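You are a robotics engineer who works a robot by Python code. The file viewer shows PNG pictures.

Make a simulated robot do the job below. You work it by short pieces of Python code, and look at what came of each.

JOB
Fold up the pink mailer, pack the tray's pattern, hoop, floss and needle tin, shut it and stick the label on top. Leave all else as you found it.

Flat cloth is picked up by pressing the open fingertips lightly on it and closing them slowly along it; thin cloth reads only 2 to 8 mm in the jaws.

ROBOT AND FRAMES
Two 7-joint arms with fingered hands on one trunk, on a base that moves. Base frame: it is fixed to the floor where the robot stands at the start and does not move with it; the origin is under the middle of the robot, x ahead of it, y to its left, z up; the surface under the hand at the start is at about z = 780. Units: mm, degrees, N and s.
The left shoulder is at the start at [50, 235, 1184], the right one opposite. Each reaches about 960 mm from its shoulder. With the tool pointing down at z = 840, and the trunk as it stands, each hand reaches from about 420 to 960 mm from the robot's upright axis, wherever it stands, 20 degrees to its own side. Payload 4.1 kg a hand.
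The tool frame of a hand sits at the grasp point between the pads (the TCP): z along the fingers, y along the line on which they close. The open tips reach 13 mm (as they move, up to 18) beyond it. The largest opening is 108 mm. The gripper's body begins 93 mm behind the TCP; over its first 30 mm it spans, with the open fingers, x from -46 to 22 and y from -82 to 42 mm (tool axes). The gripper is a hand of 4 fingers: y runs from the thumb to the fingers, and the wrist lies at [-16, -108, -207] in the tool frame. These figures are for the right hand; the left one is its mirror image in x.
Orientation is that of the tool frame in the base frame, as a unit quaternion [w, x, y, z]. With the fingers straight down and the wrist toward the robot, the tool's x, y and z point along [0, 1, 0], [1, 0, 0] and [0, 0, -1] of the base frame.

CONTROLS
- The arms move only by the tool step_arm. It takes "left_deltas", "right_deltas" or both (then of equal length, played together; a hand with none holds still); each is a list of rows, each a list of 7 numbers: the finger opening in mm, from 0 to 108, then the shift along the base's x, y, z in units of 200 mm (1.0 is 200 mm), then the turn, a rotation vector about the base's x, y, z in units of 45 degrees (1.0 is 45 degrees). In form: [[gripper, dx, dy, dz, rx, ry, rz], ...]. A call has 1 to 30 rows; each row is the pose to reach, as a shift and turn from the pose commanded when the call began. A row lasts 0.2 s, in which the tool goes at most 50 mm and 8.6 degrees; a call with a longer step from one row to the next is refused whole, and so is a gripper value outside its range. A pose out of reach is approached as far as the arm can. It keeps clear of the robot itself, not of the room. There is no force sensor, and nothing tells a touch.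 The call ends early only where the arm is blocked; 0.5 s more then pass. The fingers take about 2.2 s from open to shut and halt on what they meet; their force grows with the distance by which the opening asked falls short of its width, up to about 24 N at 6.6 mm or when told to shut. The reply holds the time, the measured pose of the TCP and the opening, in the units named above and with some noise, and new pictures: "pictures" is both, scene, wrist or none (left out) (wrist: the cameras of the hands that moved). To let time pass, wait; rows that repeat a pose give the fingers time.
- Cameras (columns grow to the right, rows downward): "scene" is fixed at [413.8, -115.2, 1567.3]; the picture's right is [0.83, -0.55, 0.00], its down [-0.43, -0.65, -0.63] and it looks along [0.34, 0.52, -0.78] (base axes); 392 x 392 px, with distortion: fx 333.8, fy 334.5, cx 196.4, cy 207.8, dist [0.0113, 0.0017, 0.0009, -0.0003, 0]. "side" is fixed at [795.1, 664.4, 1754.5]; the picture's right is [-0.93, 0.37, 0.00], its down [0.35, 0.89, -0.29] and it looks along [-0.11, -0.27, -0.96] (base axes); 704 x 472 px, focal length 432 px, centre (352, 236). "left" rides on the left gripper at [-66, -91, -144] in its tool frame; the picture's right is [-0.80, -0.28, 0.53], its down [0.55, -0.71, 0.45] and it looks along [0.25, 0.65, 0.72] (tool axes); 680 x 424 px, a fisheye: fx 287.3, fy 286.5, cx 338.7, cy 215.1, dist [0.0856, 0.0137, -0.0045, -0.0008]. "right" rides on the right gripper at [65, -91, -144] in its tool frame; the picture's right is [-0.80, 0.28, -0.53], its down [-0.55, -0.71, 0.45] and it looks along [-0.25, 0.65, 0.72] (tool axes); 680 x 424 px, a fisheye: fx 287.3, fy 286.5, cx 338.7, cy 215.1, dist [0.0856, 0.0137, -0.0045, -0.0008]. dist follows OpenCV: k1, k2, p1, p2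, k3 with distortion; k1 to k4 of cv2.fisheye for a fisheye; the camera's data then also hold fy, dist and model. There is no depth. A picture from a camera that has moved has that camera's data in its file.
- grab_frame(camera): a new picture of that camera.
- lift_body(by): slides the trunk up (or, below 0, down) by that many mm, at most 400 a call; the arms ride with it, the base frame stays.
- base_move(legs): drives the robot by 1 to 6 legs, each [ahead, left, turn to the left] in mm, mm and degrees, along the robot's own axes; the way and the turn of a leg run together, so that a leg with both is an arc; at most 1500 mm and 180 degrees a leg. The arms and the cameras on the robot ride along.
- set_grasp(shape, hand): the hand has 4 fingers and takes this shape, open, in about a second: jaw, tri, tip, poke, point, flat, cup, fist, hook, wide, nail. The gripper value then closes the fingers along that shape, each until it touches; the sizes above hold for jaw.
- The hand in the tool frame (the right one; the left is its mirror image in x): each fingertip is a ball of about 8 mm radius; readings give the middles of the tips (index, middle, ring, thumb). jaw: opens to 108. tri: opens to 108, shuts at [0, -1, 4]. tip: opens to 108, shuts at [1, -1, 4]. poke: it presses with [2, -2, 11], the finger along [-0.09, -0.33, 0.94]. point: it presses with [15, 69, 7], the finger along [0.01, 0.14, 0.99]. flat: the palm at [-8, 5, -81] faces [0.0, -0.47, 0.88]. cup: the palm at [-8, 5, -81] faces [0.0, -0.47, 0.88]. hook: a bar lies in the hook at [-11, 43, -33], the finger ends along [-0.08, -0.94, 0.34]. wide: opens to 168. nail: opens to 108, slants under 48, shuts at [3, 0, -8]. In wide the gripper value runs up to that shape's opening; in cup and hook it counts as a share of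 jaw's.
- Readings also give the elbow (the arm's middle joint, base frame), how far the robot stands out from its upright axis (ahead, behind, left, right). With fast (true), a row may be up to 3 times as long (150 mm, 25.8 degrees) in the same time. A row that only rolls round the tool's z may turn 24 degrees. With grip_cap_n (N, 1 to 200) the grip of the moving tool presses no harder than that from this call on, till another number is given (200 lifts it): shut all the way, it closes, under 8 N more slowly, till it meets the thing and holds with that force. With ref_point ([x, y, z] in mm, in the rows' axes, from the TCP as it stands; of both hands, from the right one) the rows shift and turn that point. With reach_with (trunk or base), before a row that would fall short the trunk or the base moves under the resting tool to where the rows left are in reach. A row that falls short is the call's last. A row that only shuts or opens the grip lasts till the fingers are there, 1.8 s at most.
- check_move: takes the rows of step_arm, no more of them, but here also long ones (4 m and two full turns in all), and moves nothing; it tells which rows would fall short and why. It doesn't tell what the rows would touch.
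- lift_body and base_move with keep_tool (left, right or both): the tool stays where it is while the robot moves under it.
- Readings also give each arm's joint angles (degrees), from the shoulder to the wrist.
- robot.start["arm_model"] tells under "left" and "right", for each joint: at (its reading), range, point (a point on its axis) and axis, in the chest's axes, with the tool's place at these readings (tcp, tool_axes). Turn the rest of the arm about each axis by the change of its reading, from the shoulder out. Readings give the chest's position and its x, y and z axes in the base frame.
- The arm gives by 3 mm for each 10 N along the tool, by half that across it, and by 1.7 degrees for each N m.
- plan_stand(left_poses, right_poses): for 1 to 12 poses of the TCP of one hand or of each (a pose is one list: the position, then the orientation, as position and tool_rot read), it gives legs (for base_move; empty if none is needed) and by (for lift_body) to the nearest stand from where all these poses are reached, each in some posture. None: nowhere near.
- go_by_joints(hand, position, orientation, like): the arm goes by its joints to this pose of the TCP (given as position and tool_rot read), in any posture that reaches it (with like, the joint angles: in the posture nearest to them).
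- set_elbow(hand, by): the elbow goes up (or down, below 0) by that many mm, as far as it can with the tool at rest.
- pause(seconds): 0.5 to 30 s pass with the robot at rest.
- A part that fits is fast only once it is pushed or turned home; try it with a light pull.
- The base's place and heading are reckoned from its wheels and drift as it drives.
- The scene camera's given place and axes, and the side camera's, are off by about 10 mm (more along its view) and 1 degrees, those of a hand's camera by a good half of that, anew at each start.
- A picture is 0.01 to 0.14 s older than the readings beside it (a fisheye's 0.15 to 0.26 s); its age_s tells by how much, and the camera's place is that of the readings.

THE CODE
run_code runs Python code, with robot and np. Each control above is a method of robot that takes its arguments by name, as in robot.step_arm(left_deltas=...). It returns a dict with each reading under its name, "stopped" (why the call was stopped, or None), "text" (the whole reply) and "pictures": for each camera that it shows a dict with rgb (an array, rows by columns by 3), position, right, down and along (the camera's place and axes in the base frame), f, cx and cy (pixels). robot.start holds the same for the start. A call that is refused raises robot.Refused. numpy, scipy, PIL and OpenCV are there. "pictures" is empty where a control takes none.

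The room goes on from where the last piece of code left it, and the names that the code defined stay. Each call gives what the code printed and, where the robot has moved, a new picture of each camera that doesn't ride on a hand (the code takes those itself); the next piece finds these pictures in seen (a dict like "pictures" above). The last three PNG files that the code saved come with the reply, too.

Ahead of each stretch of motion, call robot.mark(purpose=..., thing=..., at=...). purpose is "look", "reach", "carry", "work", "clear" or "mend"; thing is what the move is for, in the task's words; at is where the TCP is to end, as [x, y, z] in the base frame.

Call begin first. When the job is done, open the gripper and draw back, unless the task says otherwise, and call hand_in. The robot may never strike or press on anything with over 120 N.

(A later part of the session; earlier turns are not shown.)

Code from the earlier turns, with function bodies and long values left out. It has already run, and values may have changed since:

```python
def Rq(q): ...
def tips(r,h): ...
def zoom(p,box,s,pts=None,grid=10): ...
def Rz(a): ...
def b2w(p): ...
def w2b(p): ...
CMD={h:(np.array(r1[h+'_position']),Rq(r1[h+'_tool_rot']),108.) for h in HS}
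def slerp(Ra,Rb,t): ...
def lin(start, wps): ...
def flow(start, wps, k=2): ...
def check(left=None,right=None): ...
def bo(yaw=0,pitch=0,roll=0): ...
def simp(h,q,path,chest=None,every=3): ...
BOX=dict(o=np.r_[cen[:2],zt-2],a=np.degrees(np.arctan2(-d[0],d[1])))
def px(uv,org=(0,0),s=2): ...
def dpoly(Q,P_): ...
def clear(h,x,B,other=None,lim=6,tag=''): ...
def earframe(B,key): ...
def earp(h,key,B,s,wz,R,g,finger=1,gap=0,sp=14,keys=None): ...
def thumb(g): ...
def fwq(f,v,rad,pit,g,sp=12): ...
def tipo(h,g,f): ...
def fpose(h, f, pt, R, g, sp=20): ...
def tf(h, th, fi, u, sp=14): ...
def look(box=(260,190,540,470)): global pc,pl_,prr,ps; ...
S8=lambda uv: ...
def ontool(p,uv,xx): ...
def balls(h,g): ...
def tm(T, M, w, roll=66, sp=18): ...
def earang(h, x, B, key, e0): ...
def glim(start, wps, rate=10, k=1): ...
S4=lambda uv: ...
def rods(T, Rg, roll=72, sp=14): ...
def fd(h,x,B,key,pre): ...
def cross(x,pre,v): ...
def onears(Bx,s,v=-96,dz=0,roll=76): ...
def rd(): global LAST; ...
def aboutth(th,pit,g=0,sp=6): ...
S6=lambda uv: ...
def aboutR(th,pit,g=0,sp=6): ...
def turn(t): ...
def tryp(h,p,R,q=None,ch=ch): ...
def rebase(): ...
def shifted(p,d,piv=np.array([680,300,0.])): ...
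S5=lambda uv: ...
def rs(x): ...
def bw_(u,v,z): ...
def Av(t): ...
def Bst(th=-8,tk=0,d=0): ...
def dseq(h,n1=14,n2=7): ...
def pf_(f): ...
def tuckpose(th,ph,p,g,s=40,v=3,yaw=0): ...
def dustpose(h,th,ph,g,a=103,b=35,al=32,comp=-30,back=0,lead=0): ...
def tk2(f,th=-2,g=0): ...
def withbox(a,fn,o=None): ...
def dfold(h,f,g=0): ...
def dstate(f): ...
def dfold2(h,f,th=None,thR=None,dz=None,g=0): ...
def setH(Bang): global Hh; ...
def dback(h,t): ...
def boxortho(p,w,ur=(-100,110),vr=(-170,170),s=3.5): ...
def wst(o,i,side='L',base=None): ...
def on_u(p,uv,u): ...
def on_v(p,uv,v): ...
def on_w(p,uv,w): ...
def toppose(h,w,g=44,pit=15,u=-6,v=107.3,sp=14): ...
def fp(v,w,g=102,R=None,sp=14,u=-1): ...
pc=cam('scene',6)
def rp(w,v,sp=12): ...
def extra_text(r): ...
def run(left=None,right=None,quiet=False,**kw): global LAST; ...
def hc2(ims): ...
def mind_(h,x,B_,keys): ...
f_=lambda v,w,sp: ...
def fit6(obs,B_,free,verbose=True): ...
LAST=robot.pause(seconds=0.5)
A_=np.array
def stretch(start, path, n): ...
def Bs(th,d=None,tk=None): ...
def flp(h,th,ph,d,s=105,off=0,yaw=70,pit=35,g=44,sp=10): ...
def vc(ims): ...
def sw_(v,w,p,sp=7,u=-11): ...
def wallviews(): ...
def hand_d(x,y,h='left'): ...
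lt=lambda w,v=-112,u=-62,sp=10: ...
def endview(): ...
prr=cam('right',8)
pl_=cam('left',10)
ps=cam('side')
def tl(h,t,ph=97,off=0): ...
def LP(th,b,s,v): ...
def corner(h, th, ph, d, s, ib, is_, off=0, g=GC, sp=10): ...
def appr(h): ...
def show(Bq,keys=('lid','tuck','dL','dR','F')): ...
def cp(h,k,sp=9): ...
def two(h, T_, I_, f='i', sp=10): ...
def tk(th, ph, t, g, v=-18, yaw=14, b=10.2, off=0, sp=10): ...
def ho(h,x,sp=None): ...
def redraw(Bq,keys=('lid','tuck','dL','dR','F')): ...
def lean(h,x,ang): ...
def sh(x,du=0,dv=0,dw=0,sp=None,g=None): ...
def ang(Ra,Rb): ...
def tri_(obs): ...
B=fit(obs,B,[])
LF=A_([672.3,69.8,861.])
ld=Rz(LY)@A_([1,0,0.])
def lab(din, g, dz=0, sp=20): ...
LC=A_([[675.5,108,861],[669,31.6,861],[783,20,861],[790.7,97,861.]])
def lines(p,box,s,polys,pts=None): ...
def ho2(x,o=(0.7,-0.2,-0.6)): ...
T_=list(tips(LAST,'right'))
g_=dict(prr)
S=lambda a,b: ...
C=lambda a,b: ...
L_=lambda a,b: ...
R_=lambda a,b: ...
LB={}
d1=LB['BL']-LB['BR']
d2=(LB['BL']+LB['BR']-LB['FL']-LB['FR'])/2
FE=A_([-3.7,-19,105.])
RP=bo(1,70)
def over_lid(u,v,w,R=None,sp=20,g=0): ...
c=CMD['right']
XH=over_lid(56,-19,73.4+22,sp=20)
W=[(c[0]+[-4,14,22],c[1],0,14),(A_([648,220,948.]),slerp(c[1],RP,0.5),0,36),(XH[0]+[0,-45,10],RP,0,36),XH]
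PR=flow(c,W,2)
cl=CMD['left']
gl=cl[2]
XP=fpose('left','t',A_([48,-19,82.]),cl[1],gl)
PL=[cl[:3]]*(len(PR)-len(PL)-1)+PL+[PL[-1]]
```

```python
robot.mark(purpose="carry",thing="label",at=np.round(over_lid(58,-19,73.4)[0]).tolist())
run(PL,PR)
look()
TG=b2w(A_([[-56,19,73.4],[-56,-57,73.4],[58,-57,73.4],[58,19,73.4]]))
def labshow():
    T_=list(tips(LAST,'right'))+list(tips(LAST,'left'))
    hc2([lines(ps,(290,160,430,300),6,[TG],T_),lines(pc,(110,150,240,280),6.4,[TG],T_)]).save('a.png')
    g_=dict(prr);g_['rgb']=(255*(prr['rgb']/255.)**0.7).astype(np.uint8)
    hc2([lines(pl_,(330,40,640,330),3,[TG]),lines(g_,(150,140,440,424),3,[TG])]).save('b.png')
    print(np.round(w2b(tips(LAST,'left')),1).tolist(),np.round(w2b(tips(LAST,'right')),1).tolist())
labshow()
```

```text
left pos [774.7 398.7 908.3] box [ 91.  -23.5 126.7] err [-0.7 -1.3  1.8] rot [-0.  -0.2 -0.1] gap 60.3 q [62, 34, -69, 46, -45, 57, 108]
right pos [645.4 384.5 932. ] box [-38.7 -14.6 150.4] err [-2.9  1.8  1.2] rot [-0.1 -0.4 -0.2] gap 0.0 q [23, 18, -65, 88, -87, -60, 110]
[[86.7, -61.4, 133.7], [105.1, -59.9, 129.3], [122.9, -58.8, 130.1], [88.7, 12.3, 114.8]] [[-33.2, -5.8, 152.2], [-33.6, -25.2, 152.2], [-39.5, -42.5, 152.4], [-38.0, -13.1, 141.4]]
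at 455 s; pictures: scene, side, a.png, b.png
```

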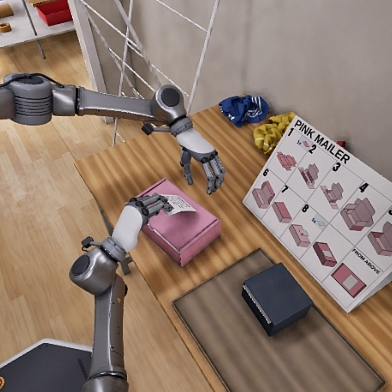

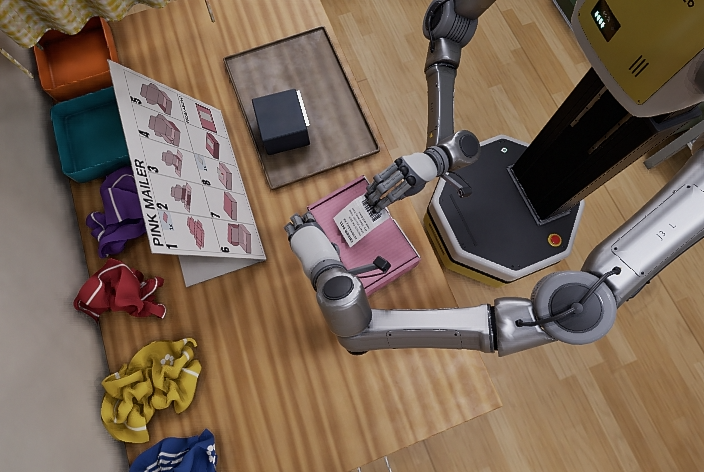

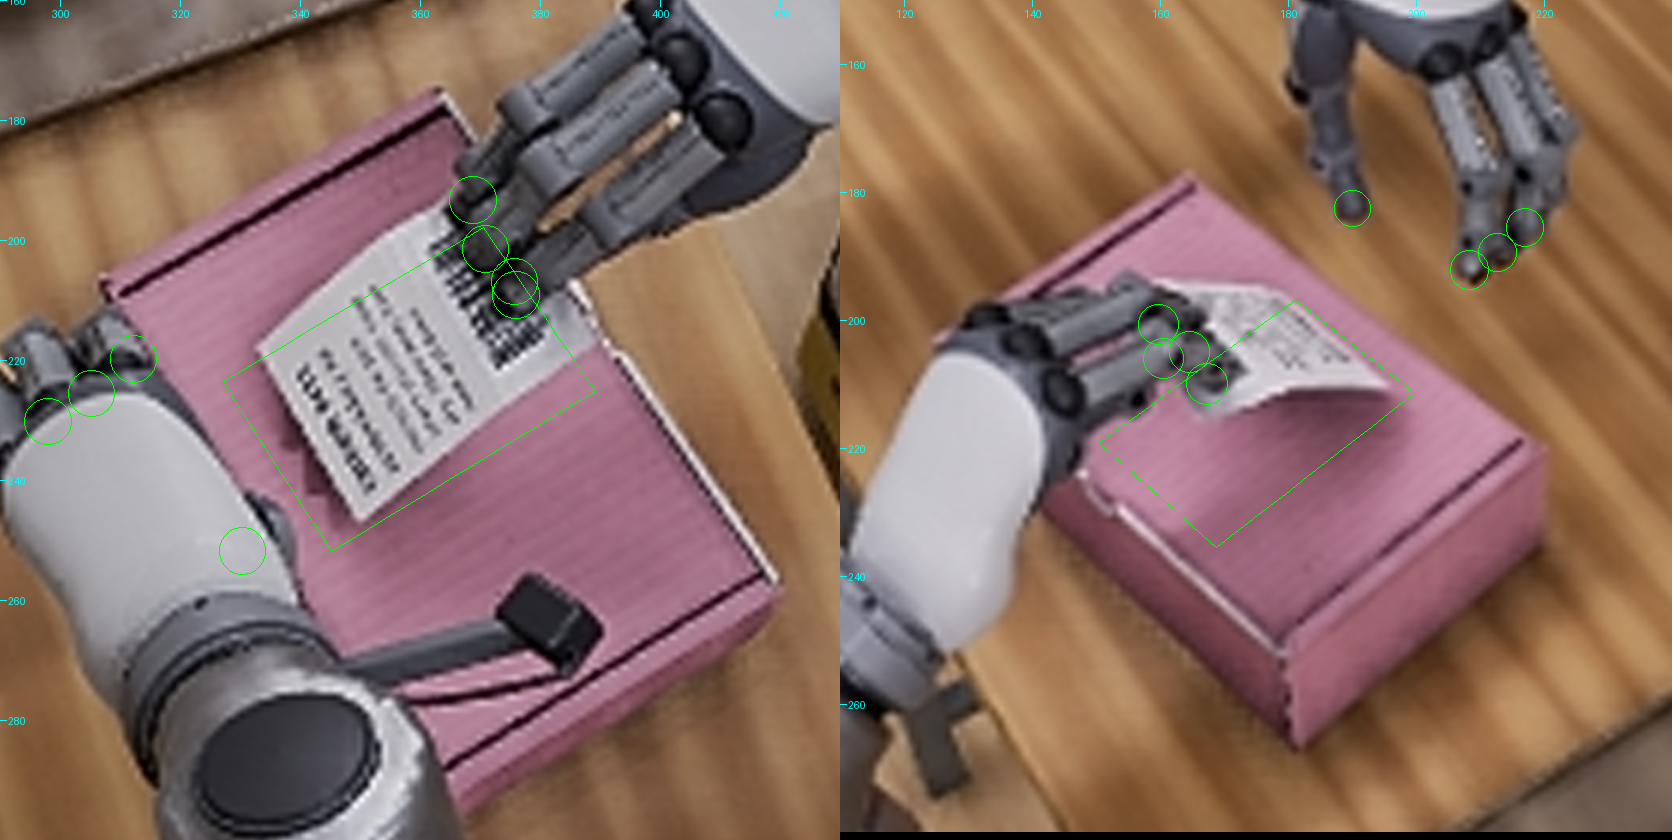

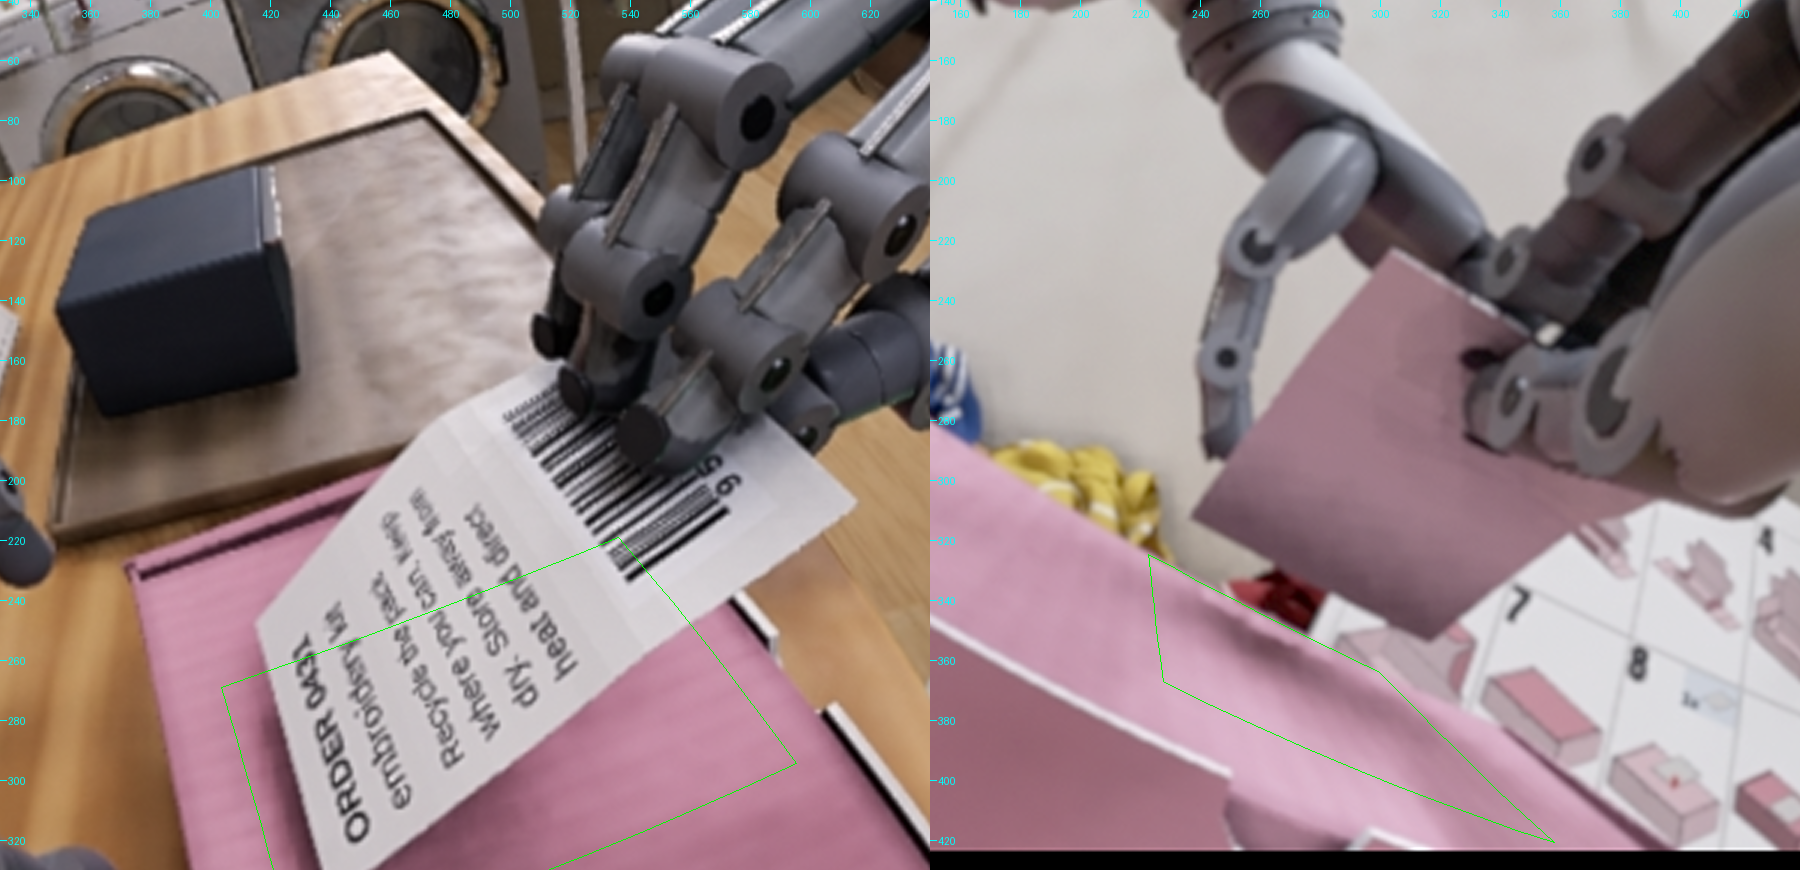

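```python
S=lambda a,b:(ps,px((a,b),(290,160),6));C=lambda a,b:(pc,px((a-840,b),(110,150),6.4));L_=lambda a,b:(pl_,px((a,b),(330,40),3));R_=lambda a,b:(prr,px((a-930,b),(150,140),3))
LB={}
for nm_,o in dict(FL=[S(600,335),L_(857,502),R_(1393,249)],FR=[C(1203,420),R_(1650,497)],BL=[S(362,523),C(1285,288),R_(1191,515)],BR=[S(255,346),C(1391,392),L_(255,625),R_(1431,641)]).items():
    X,r_=tri_(o);LB[nm_]=X;print(nm_,np.round(w2b(X),1),np.round(r_,1),'tool',np.round((X-LAST['right_position'])@Rq(LAST['right_tool_rot']),1))
d1=LB['BL']-LB['BR'];print('far edge yaw',np.degrees(np.arctan2(-d1[0],d1[1]))-BOX['a'],np.linalg.norm(d1))
d2=LB['BL']-LB['FL'];print('left side',np.linalg.norm(d2),np.degrees(np.arctan2(d2[1],d2[0]))-BOX['a'],np.degrees(np.arctan2(d2[2],np.hypot(*d2[:2]))))
for nm_,o in dict(bl=[S(404,836),C(1195,186)],br=[S(120,297),C(1524,440),L_(142,578)],fr=[S(449,112),C(1280,648)],fl=[S(762,574)]).items():
    if len(o)>1: X,r_=tri_(o);print(nm_,np.round(w2b(X),1),np.round(r_,1))
```

```text
FL [-47.8  20.5 153.8] [-1.8 -0.4  1.6 -0.1 -0.4  0.4] tool [35.3  0.4 -9.2]
FR [-47.5 -48.  140.6] [ 0.3  0.9 -0.4 -0.8] tool [-33.3 -12.4  -5.4]
BL [47.4 17.  89.8] [-3.4 -1.1 -2.5  1.2 -1.2 -1. ] tool [ 30.5 -27.9 101.9]
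BR [ 43.  -59.   89.5] [-0.9 -1.3  0.6 -0.1  1.2 -0.  -1.5 -0.6] tool [-45.5 -30.2  96.8]
far edge yaw -3.378749550881323 76.22063659775412
left side 114.7664586971592 -2.1019967760924594 -33.84523461780652
bl [ 86.6 119.3  53.9] [ 3.   0.2  3.  -0.4]
br [  72.8 -107.3   73.4] [-0.2 -1.4 -0.6 -0.2 -0.4  1.2]
fr [ -69.8 -107.    68.2] [-2.3 -0.2 -2.3  0.3]
at 455 s; pictures: none, as the robot has not moved
```

```python
c=CMD['right'];FEw=(LB['BL']+LB['BR'])/2
M=Rz(3.0);Rn=M@c[1];tgt=b2w(A_([58,-19,73.4]))
p1=tgt+M@(c[0]-FEw)          # commanded TCP with the far edge on its target
x1=(p1,Rn,0,7)
act=w2b(tgt+M@(A_(LAST['right_position'])-FEw));print('TCP at touch',act)
x2=sh(x1,-7,0,-15,7);x3=sh(x1,-14.5,0,100-act[2],7)
PR=flow(c,[sh(x1,-1,0,5,8),x2,x3],1);print(len(PR))
cl=CMD['left'];XP=fpose('left','t',A_([45,-19,81.4]),cl[1],gl)
PL=flow(cl,[sh(XP,16,8,26,14),ho('left',sh(XP,0,0,12,8))],1);PL=[cl[:3]]*(len(PR)-len(PL))+PL
for i in(-3,-1): clear('right',PR[i],B,PL[i],lim=15);clear('left',PL[i],B,lim=15)
run(PL,PR)
look();labshow()
```

```text
TCP at touch [-26.1 -17.  134.1]
9
 F:t1 9; lid:t1 10; tuck:t1 10
 
 F:t1 -3; lid:t2 -2; tuck:t1 -1
 lid:ttip 11
left pos [737.1 360.5 889.2] box [ 47.3 -54.5 107.6] err [ 0.1 -1.   2.7] rot [-0.  -0.2 -0.1] gap 60.3 q [60, 35, -71, 56, -49, 49, 114]
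right pos [644.2 380.3 881.1] box [-40.7 -18.5  99.5] err [-2.7  0.2  0.7] rot [-0.2 -0.1 -0.1] gap 0.0 q [24, 19, -67, 81, -93, -59, 122]
[[42.9, -92.4, 114.6], [61.3, -90.8, 110.2], [79.1, -89.7, 111.0], [44.9, -18.6, 95.7]] [[-36.1, -9.5, 101.7], [-34.7, -27.2, 102.0], [-40.0, -46.4, 101.5], [-40.1, -17.0, 90.5]]
at 458 s; pictures: scene, side, a.png, b.png
```

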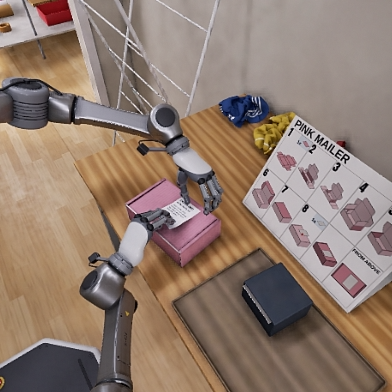

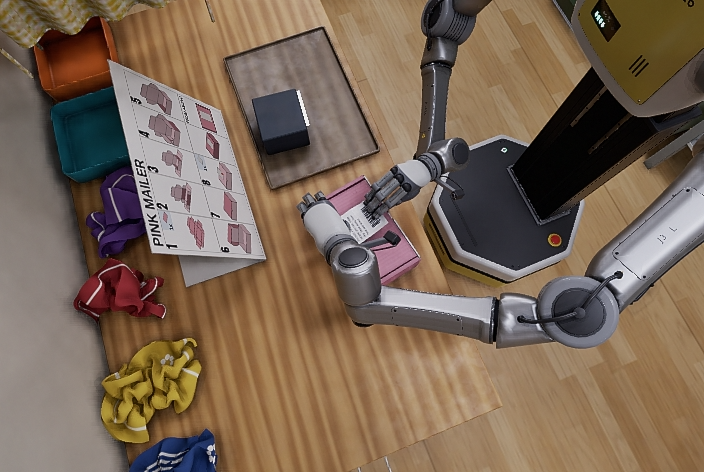

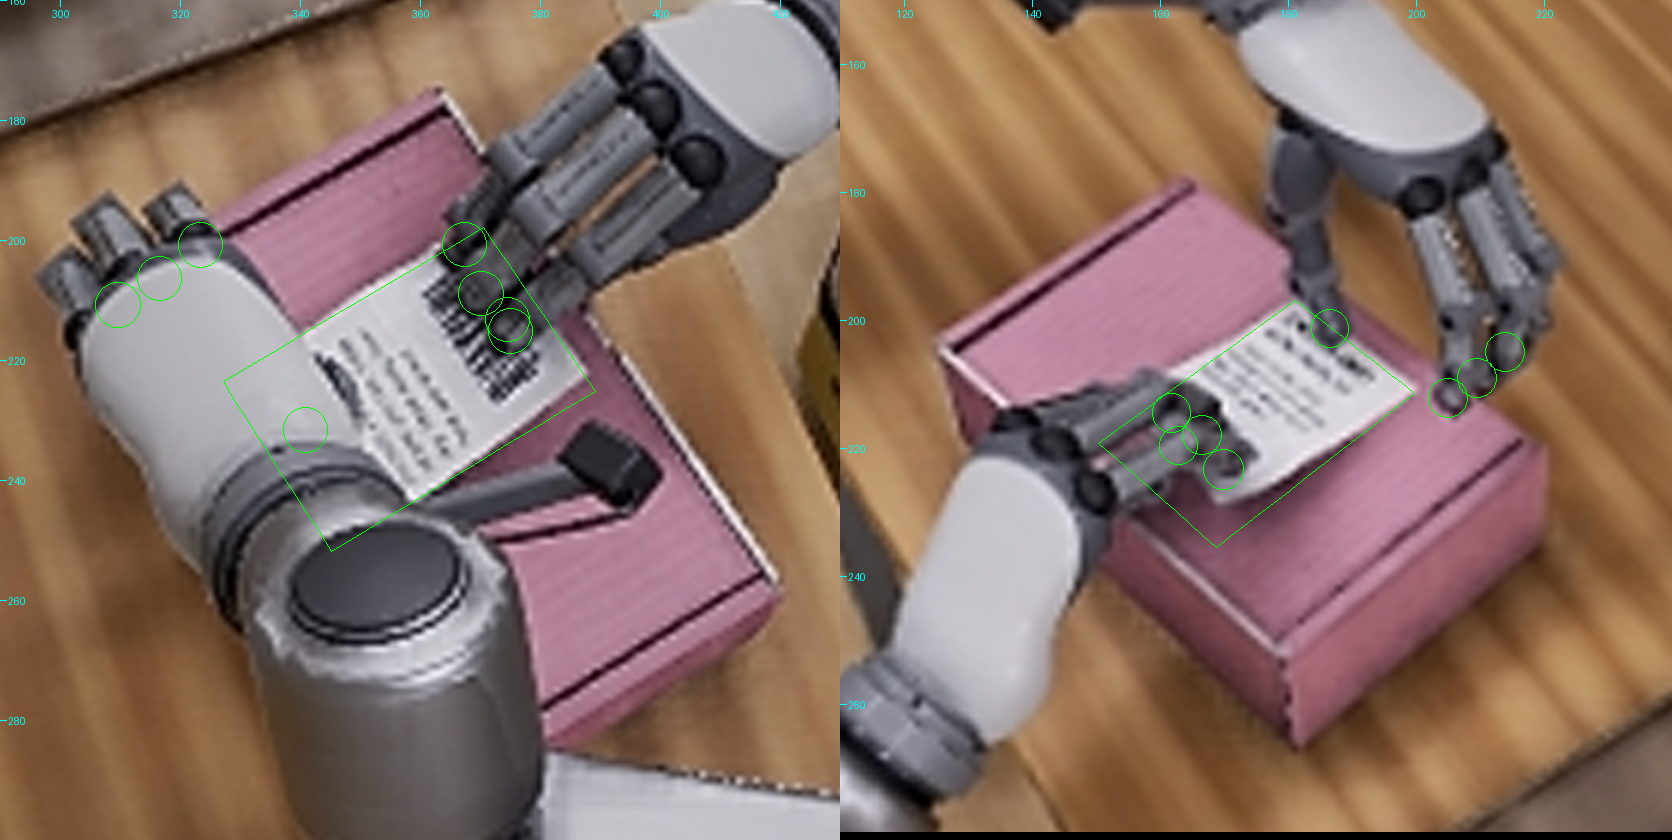

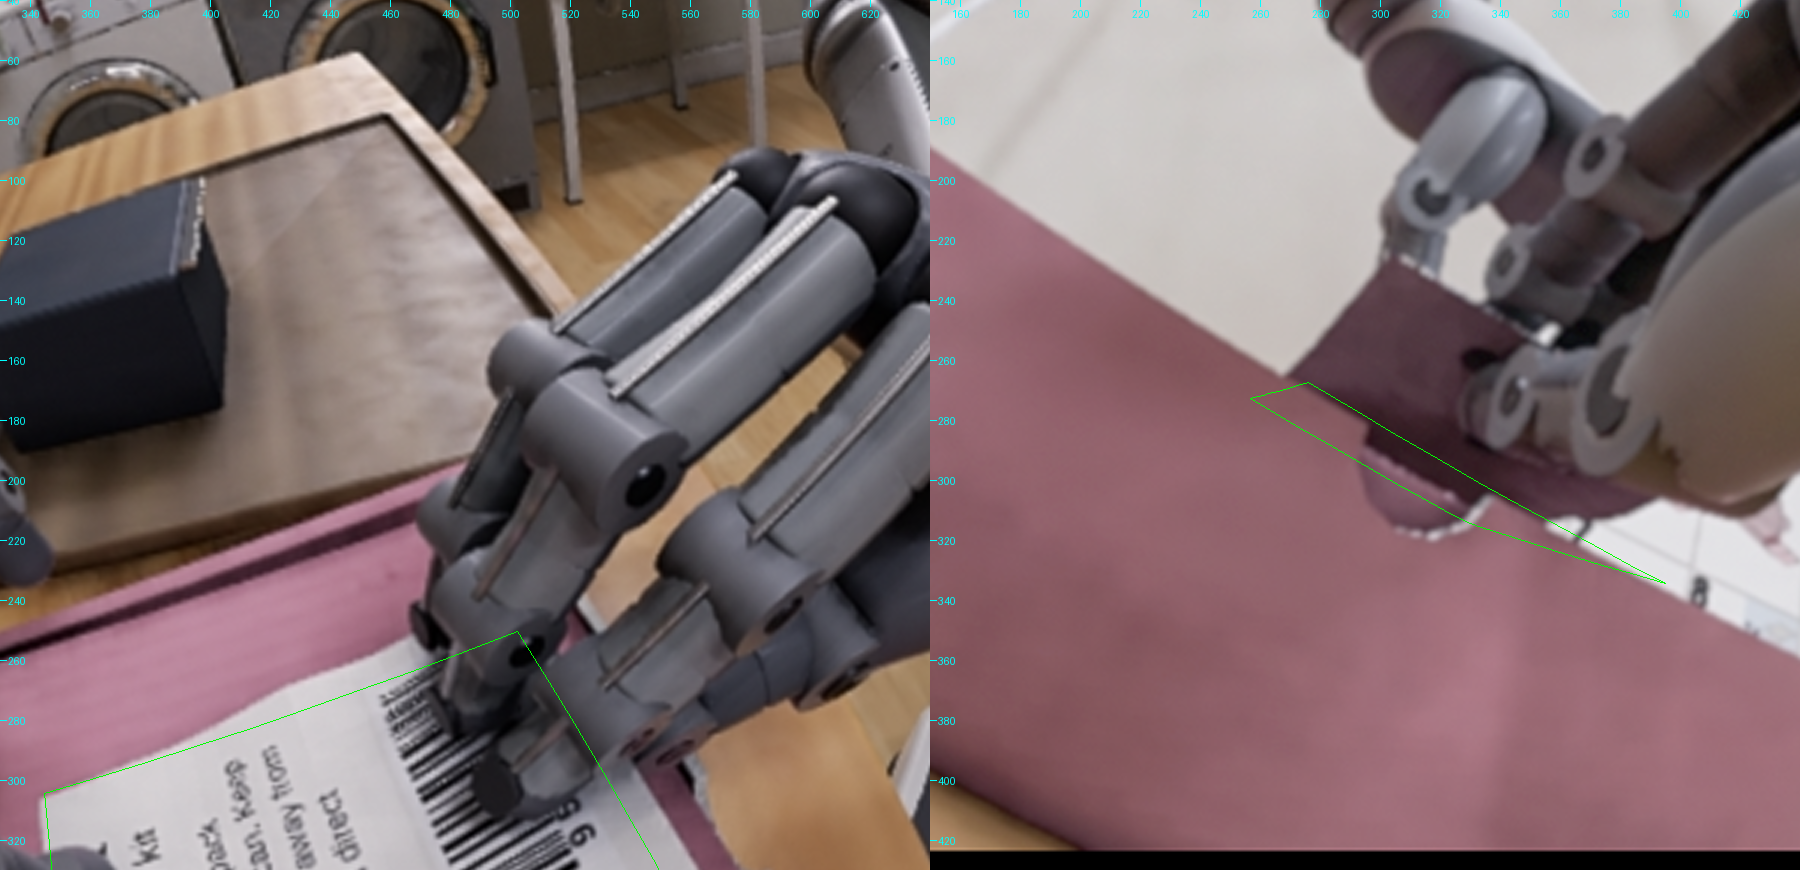

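```python
cl=CMD['left'];c=CMD['right']
PL=lin(cl,[sh(cl,0,0,-11,6),sh(cl,0,0,-18.0,3.5)])
robot.mark(purpose="work",thing="label",at=np.round(PL[-1][0]).tolist())
run(PL,None)
print(np.round(w2b(tips(LAST,'left')),1).tolist())
robot.mark(purpose="clear",thing="label",at=np.round(sh(c,-42,0,6,10)[0]).tolist())
PR=[(c[0],c[1],10)];PR+=lin(PR[-1],[sh(c,-14,0,2,7,14),sh(c,-42,0,8,14,30)])
run(None,PR,grip_cap_n=200)
look();labshow()
```

```text
left pos [736.2 360.4 875.8] box [ 46.4 -54.4  94.2] err [-0.8 -1.1  7.3] rot [ 0.6 -0.1  0.1] gap 59.9 q [59, 34, -71, 55, -49, 49, 113]
right pos [644.5 380.7 881.2] box [-40.3 -18.2  99.6] err [-2.4  0.6  0.8] rot [-0.2 -0.3 -0. ] gap 0.0 q [24, 19, -67, 81, -93, -59, 122]
[[42.1, -92.4, 100.8], [60.5, -90.8, 96.4], [78.3, -89.6, 97.3], [45.1, -19.6, 81.6]]
left pos [735.5 360.9 875.6] box [ 45.8 -53.8  94. ] err [-1.5 -0.6  7.1] rot [ 0.6 -0.1  0.1] gap 61.0 q [59, 34, -71, 54, -49, 49, 113]
right pos [603.6 373.4 890.3] box [-81.8 -18.1 108.7] err [-2.   0.7  1.9] rot [-0.1 -0.2  0. ] gap 34.7 q [20, 21, -69, 88, -92, -61, 118]
[[41.5, -91.8, 100.6], [59.9, -90.1, 96.2], [77.7, -89.0, 97.1], [44.1, -17.6, 81.5]] [[-70.2, -8.0, 129.1], [-69.7, -26.3, 129.5], [-71.5, -45.5, 131.2], [-89.2, -20.9, 84.1]]
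at 463 s; pictures: scene, side, a.png, b.png
```

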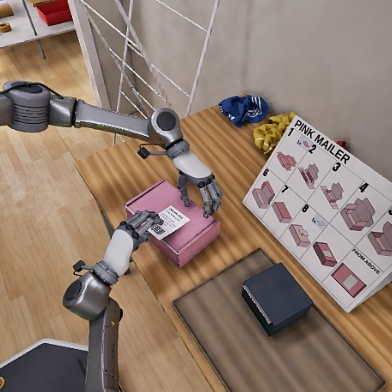

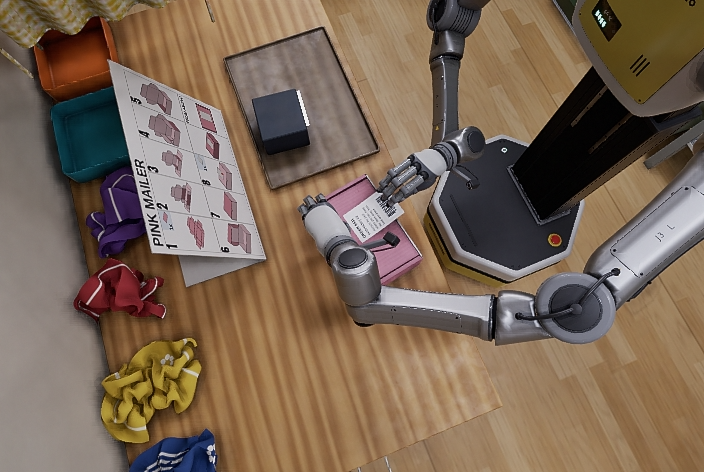

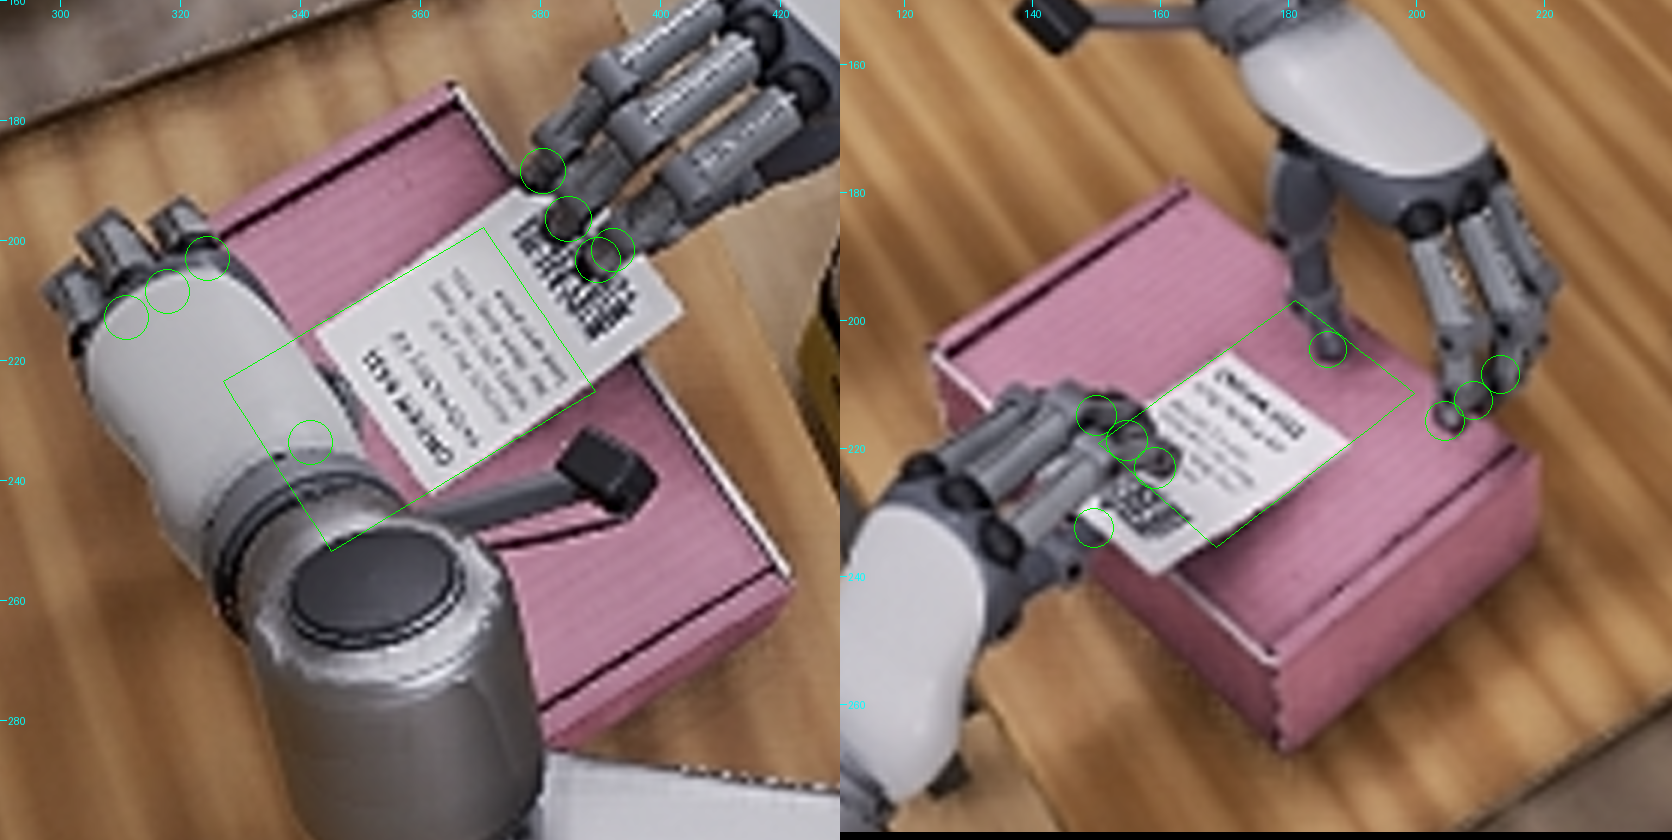

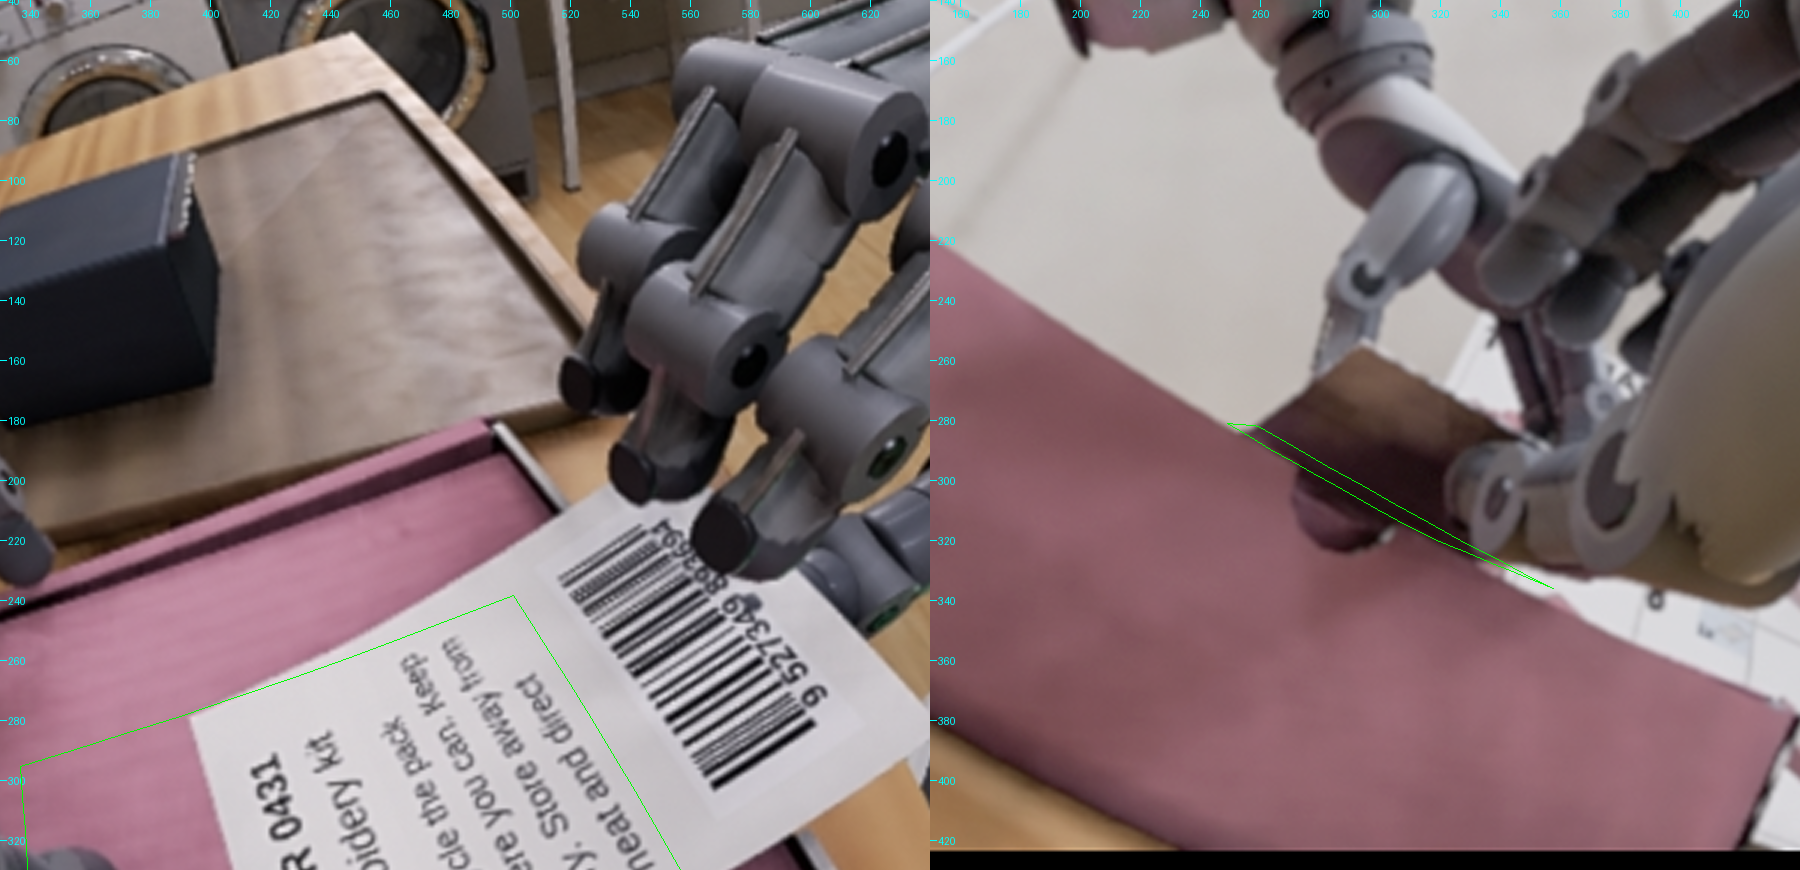

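```python
def gam(p,g): q=dict(p);q['rgb']=(255*(p['rgb']/255.)**g).astype(np.uint8);return q
zoom(pl_,(300,100,680,424),4,grid=20).save('a.png')
zoom(gam(prr,0.6),(230,220,450,400),7,grid=20).save('b.png')
hc2([zoom(ps,(330,165,430,270),8,grid=20),zoom(pc,(120,195,225,270),8,grid=20)]).save('c.png')
print(LAST['text'])
```

```text
time_s: 462.6
left_position: [735.5, 360.9, 875.6]
left_tool_rot: [0.132, 0.977, 0.146, -0.088]
left_finger_gap: 61.0
left_shape: jaw
left_fingertips: [[-9.0, 37.5, 4.2], [10.0, 37.5, 4.6], [27.2, 39.1, 0.3], [4.3, -37.9, 2.9]]
left_joint angles: [59.3, 33.7, -71.3, 54.5, -48.7, 48.7, 112.6]
left_elbow: [470.0, 701.3, 1111.4]
right_position: [603.6, 373.4, 890.3]
right_tool_rot: [0.354, 0.502, 0.646, 0.453]
right_finger_gap: 34.7
right_shape: wide
right_fingertips: [[9.3, 23.4, 4.7], [-9.0, 23.4, 3.8], [-28.1, 23.9, 0.3], [-2.2, -25.7, 1.2]]
right_joint angles: [20.3, 21.3, -69.2, 87.9, -92.5, -61.4, 117.6]
right_elbow: [273.9, -6.2, 913.7]
right joints allow a turn about the tool's z of: [80.0, -200.0]
trunk travel left (down, up): [-760.0, 180.0]
robot x, y, heading: [52.6, 335.9, -0.1]
stands out: [753.0, 289.0, 438.0, 417.0]
chest position: [55.1, 334.4, 1253.6]
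chest axes: [[1.0, -0.0019, -0.0026], [0.0019, 1.0, -0.0003], [0.0026, 0.0003, 1.0]]
at 463 s; pictures: a.png, b.png, c.png
```

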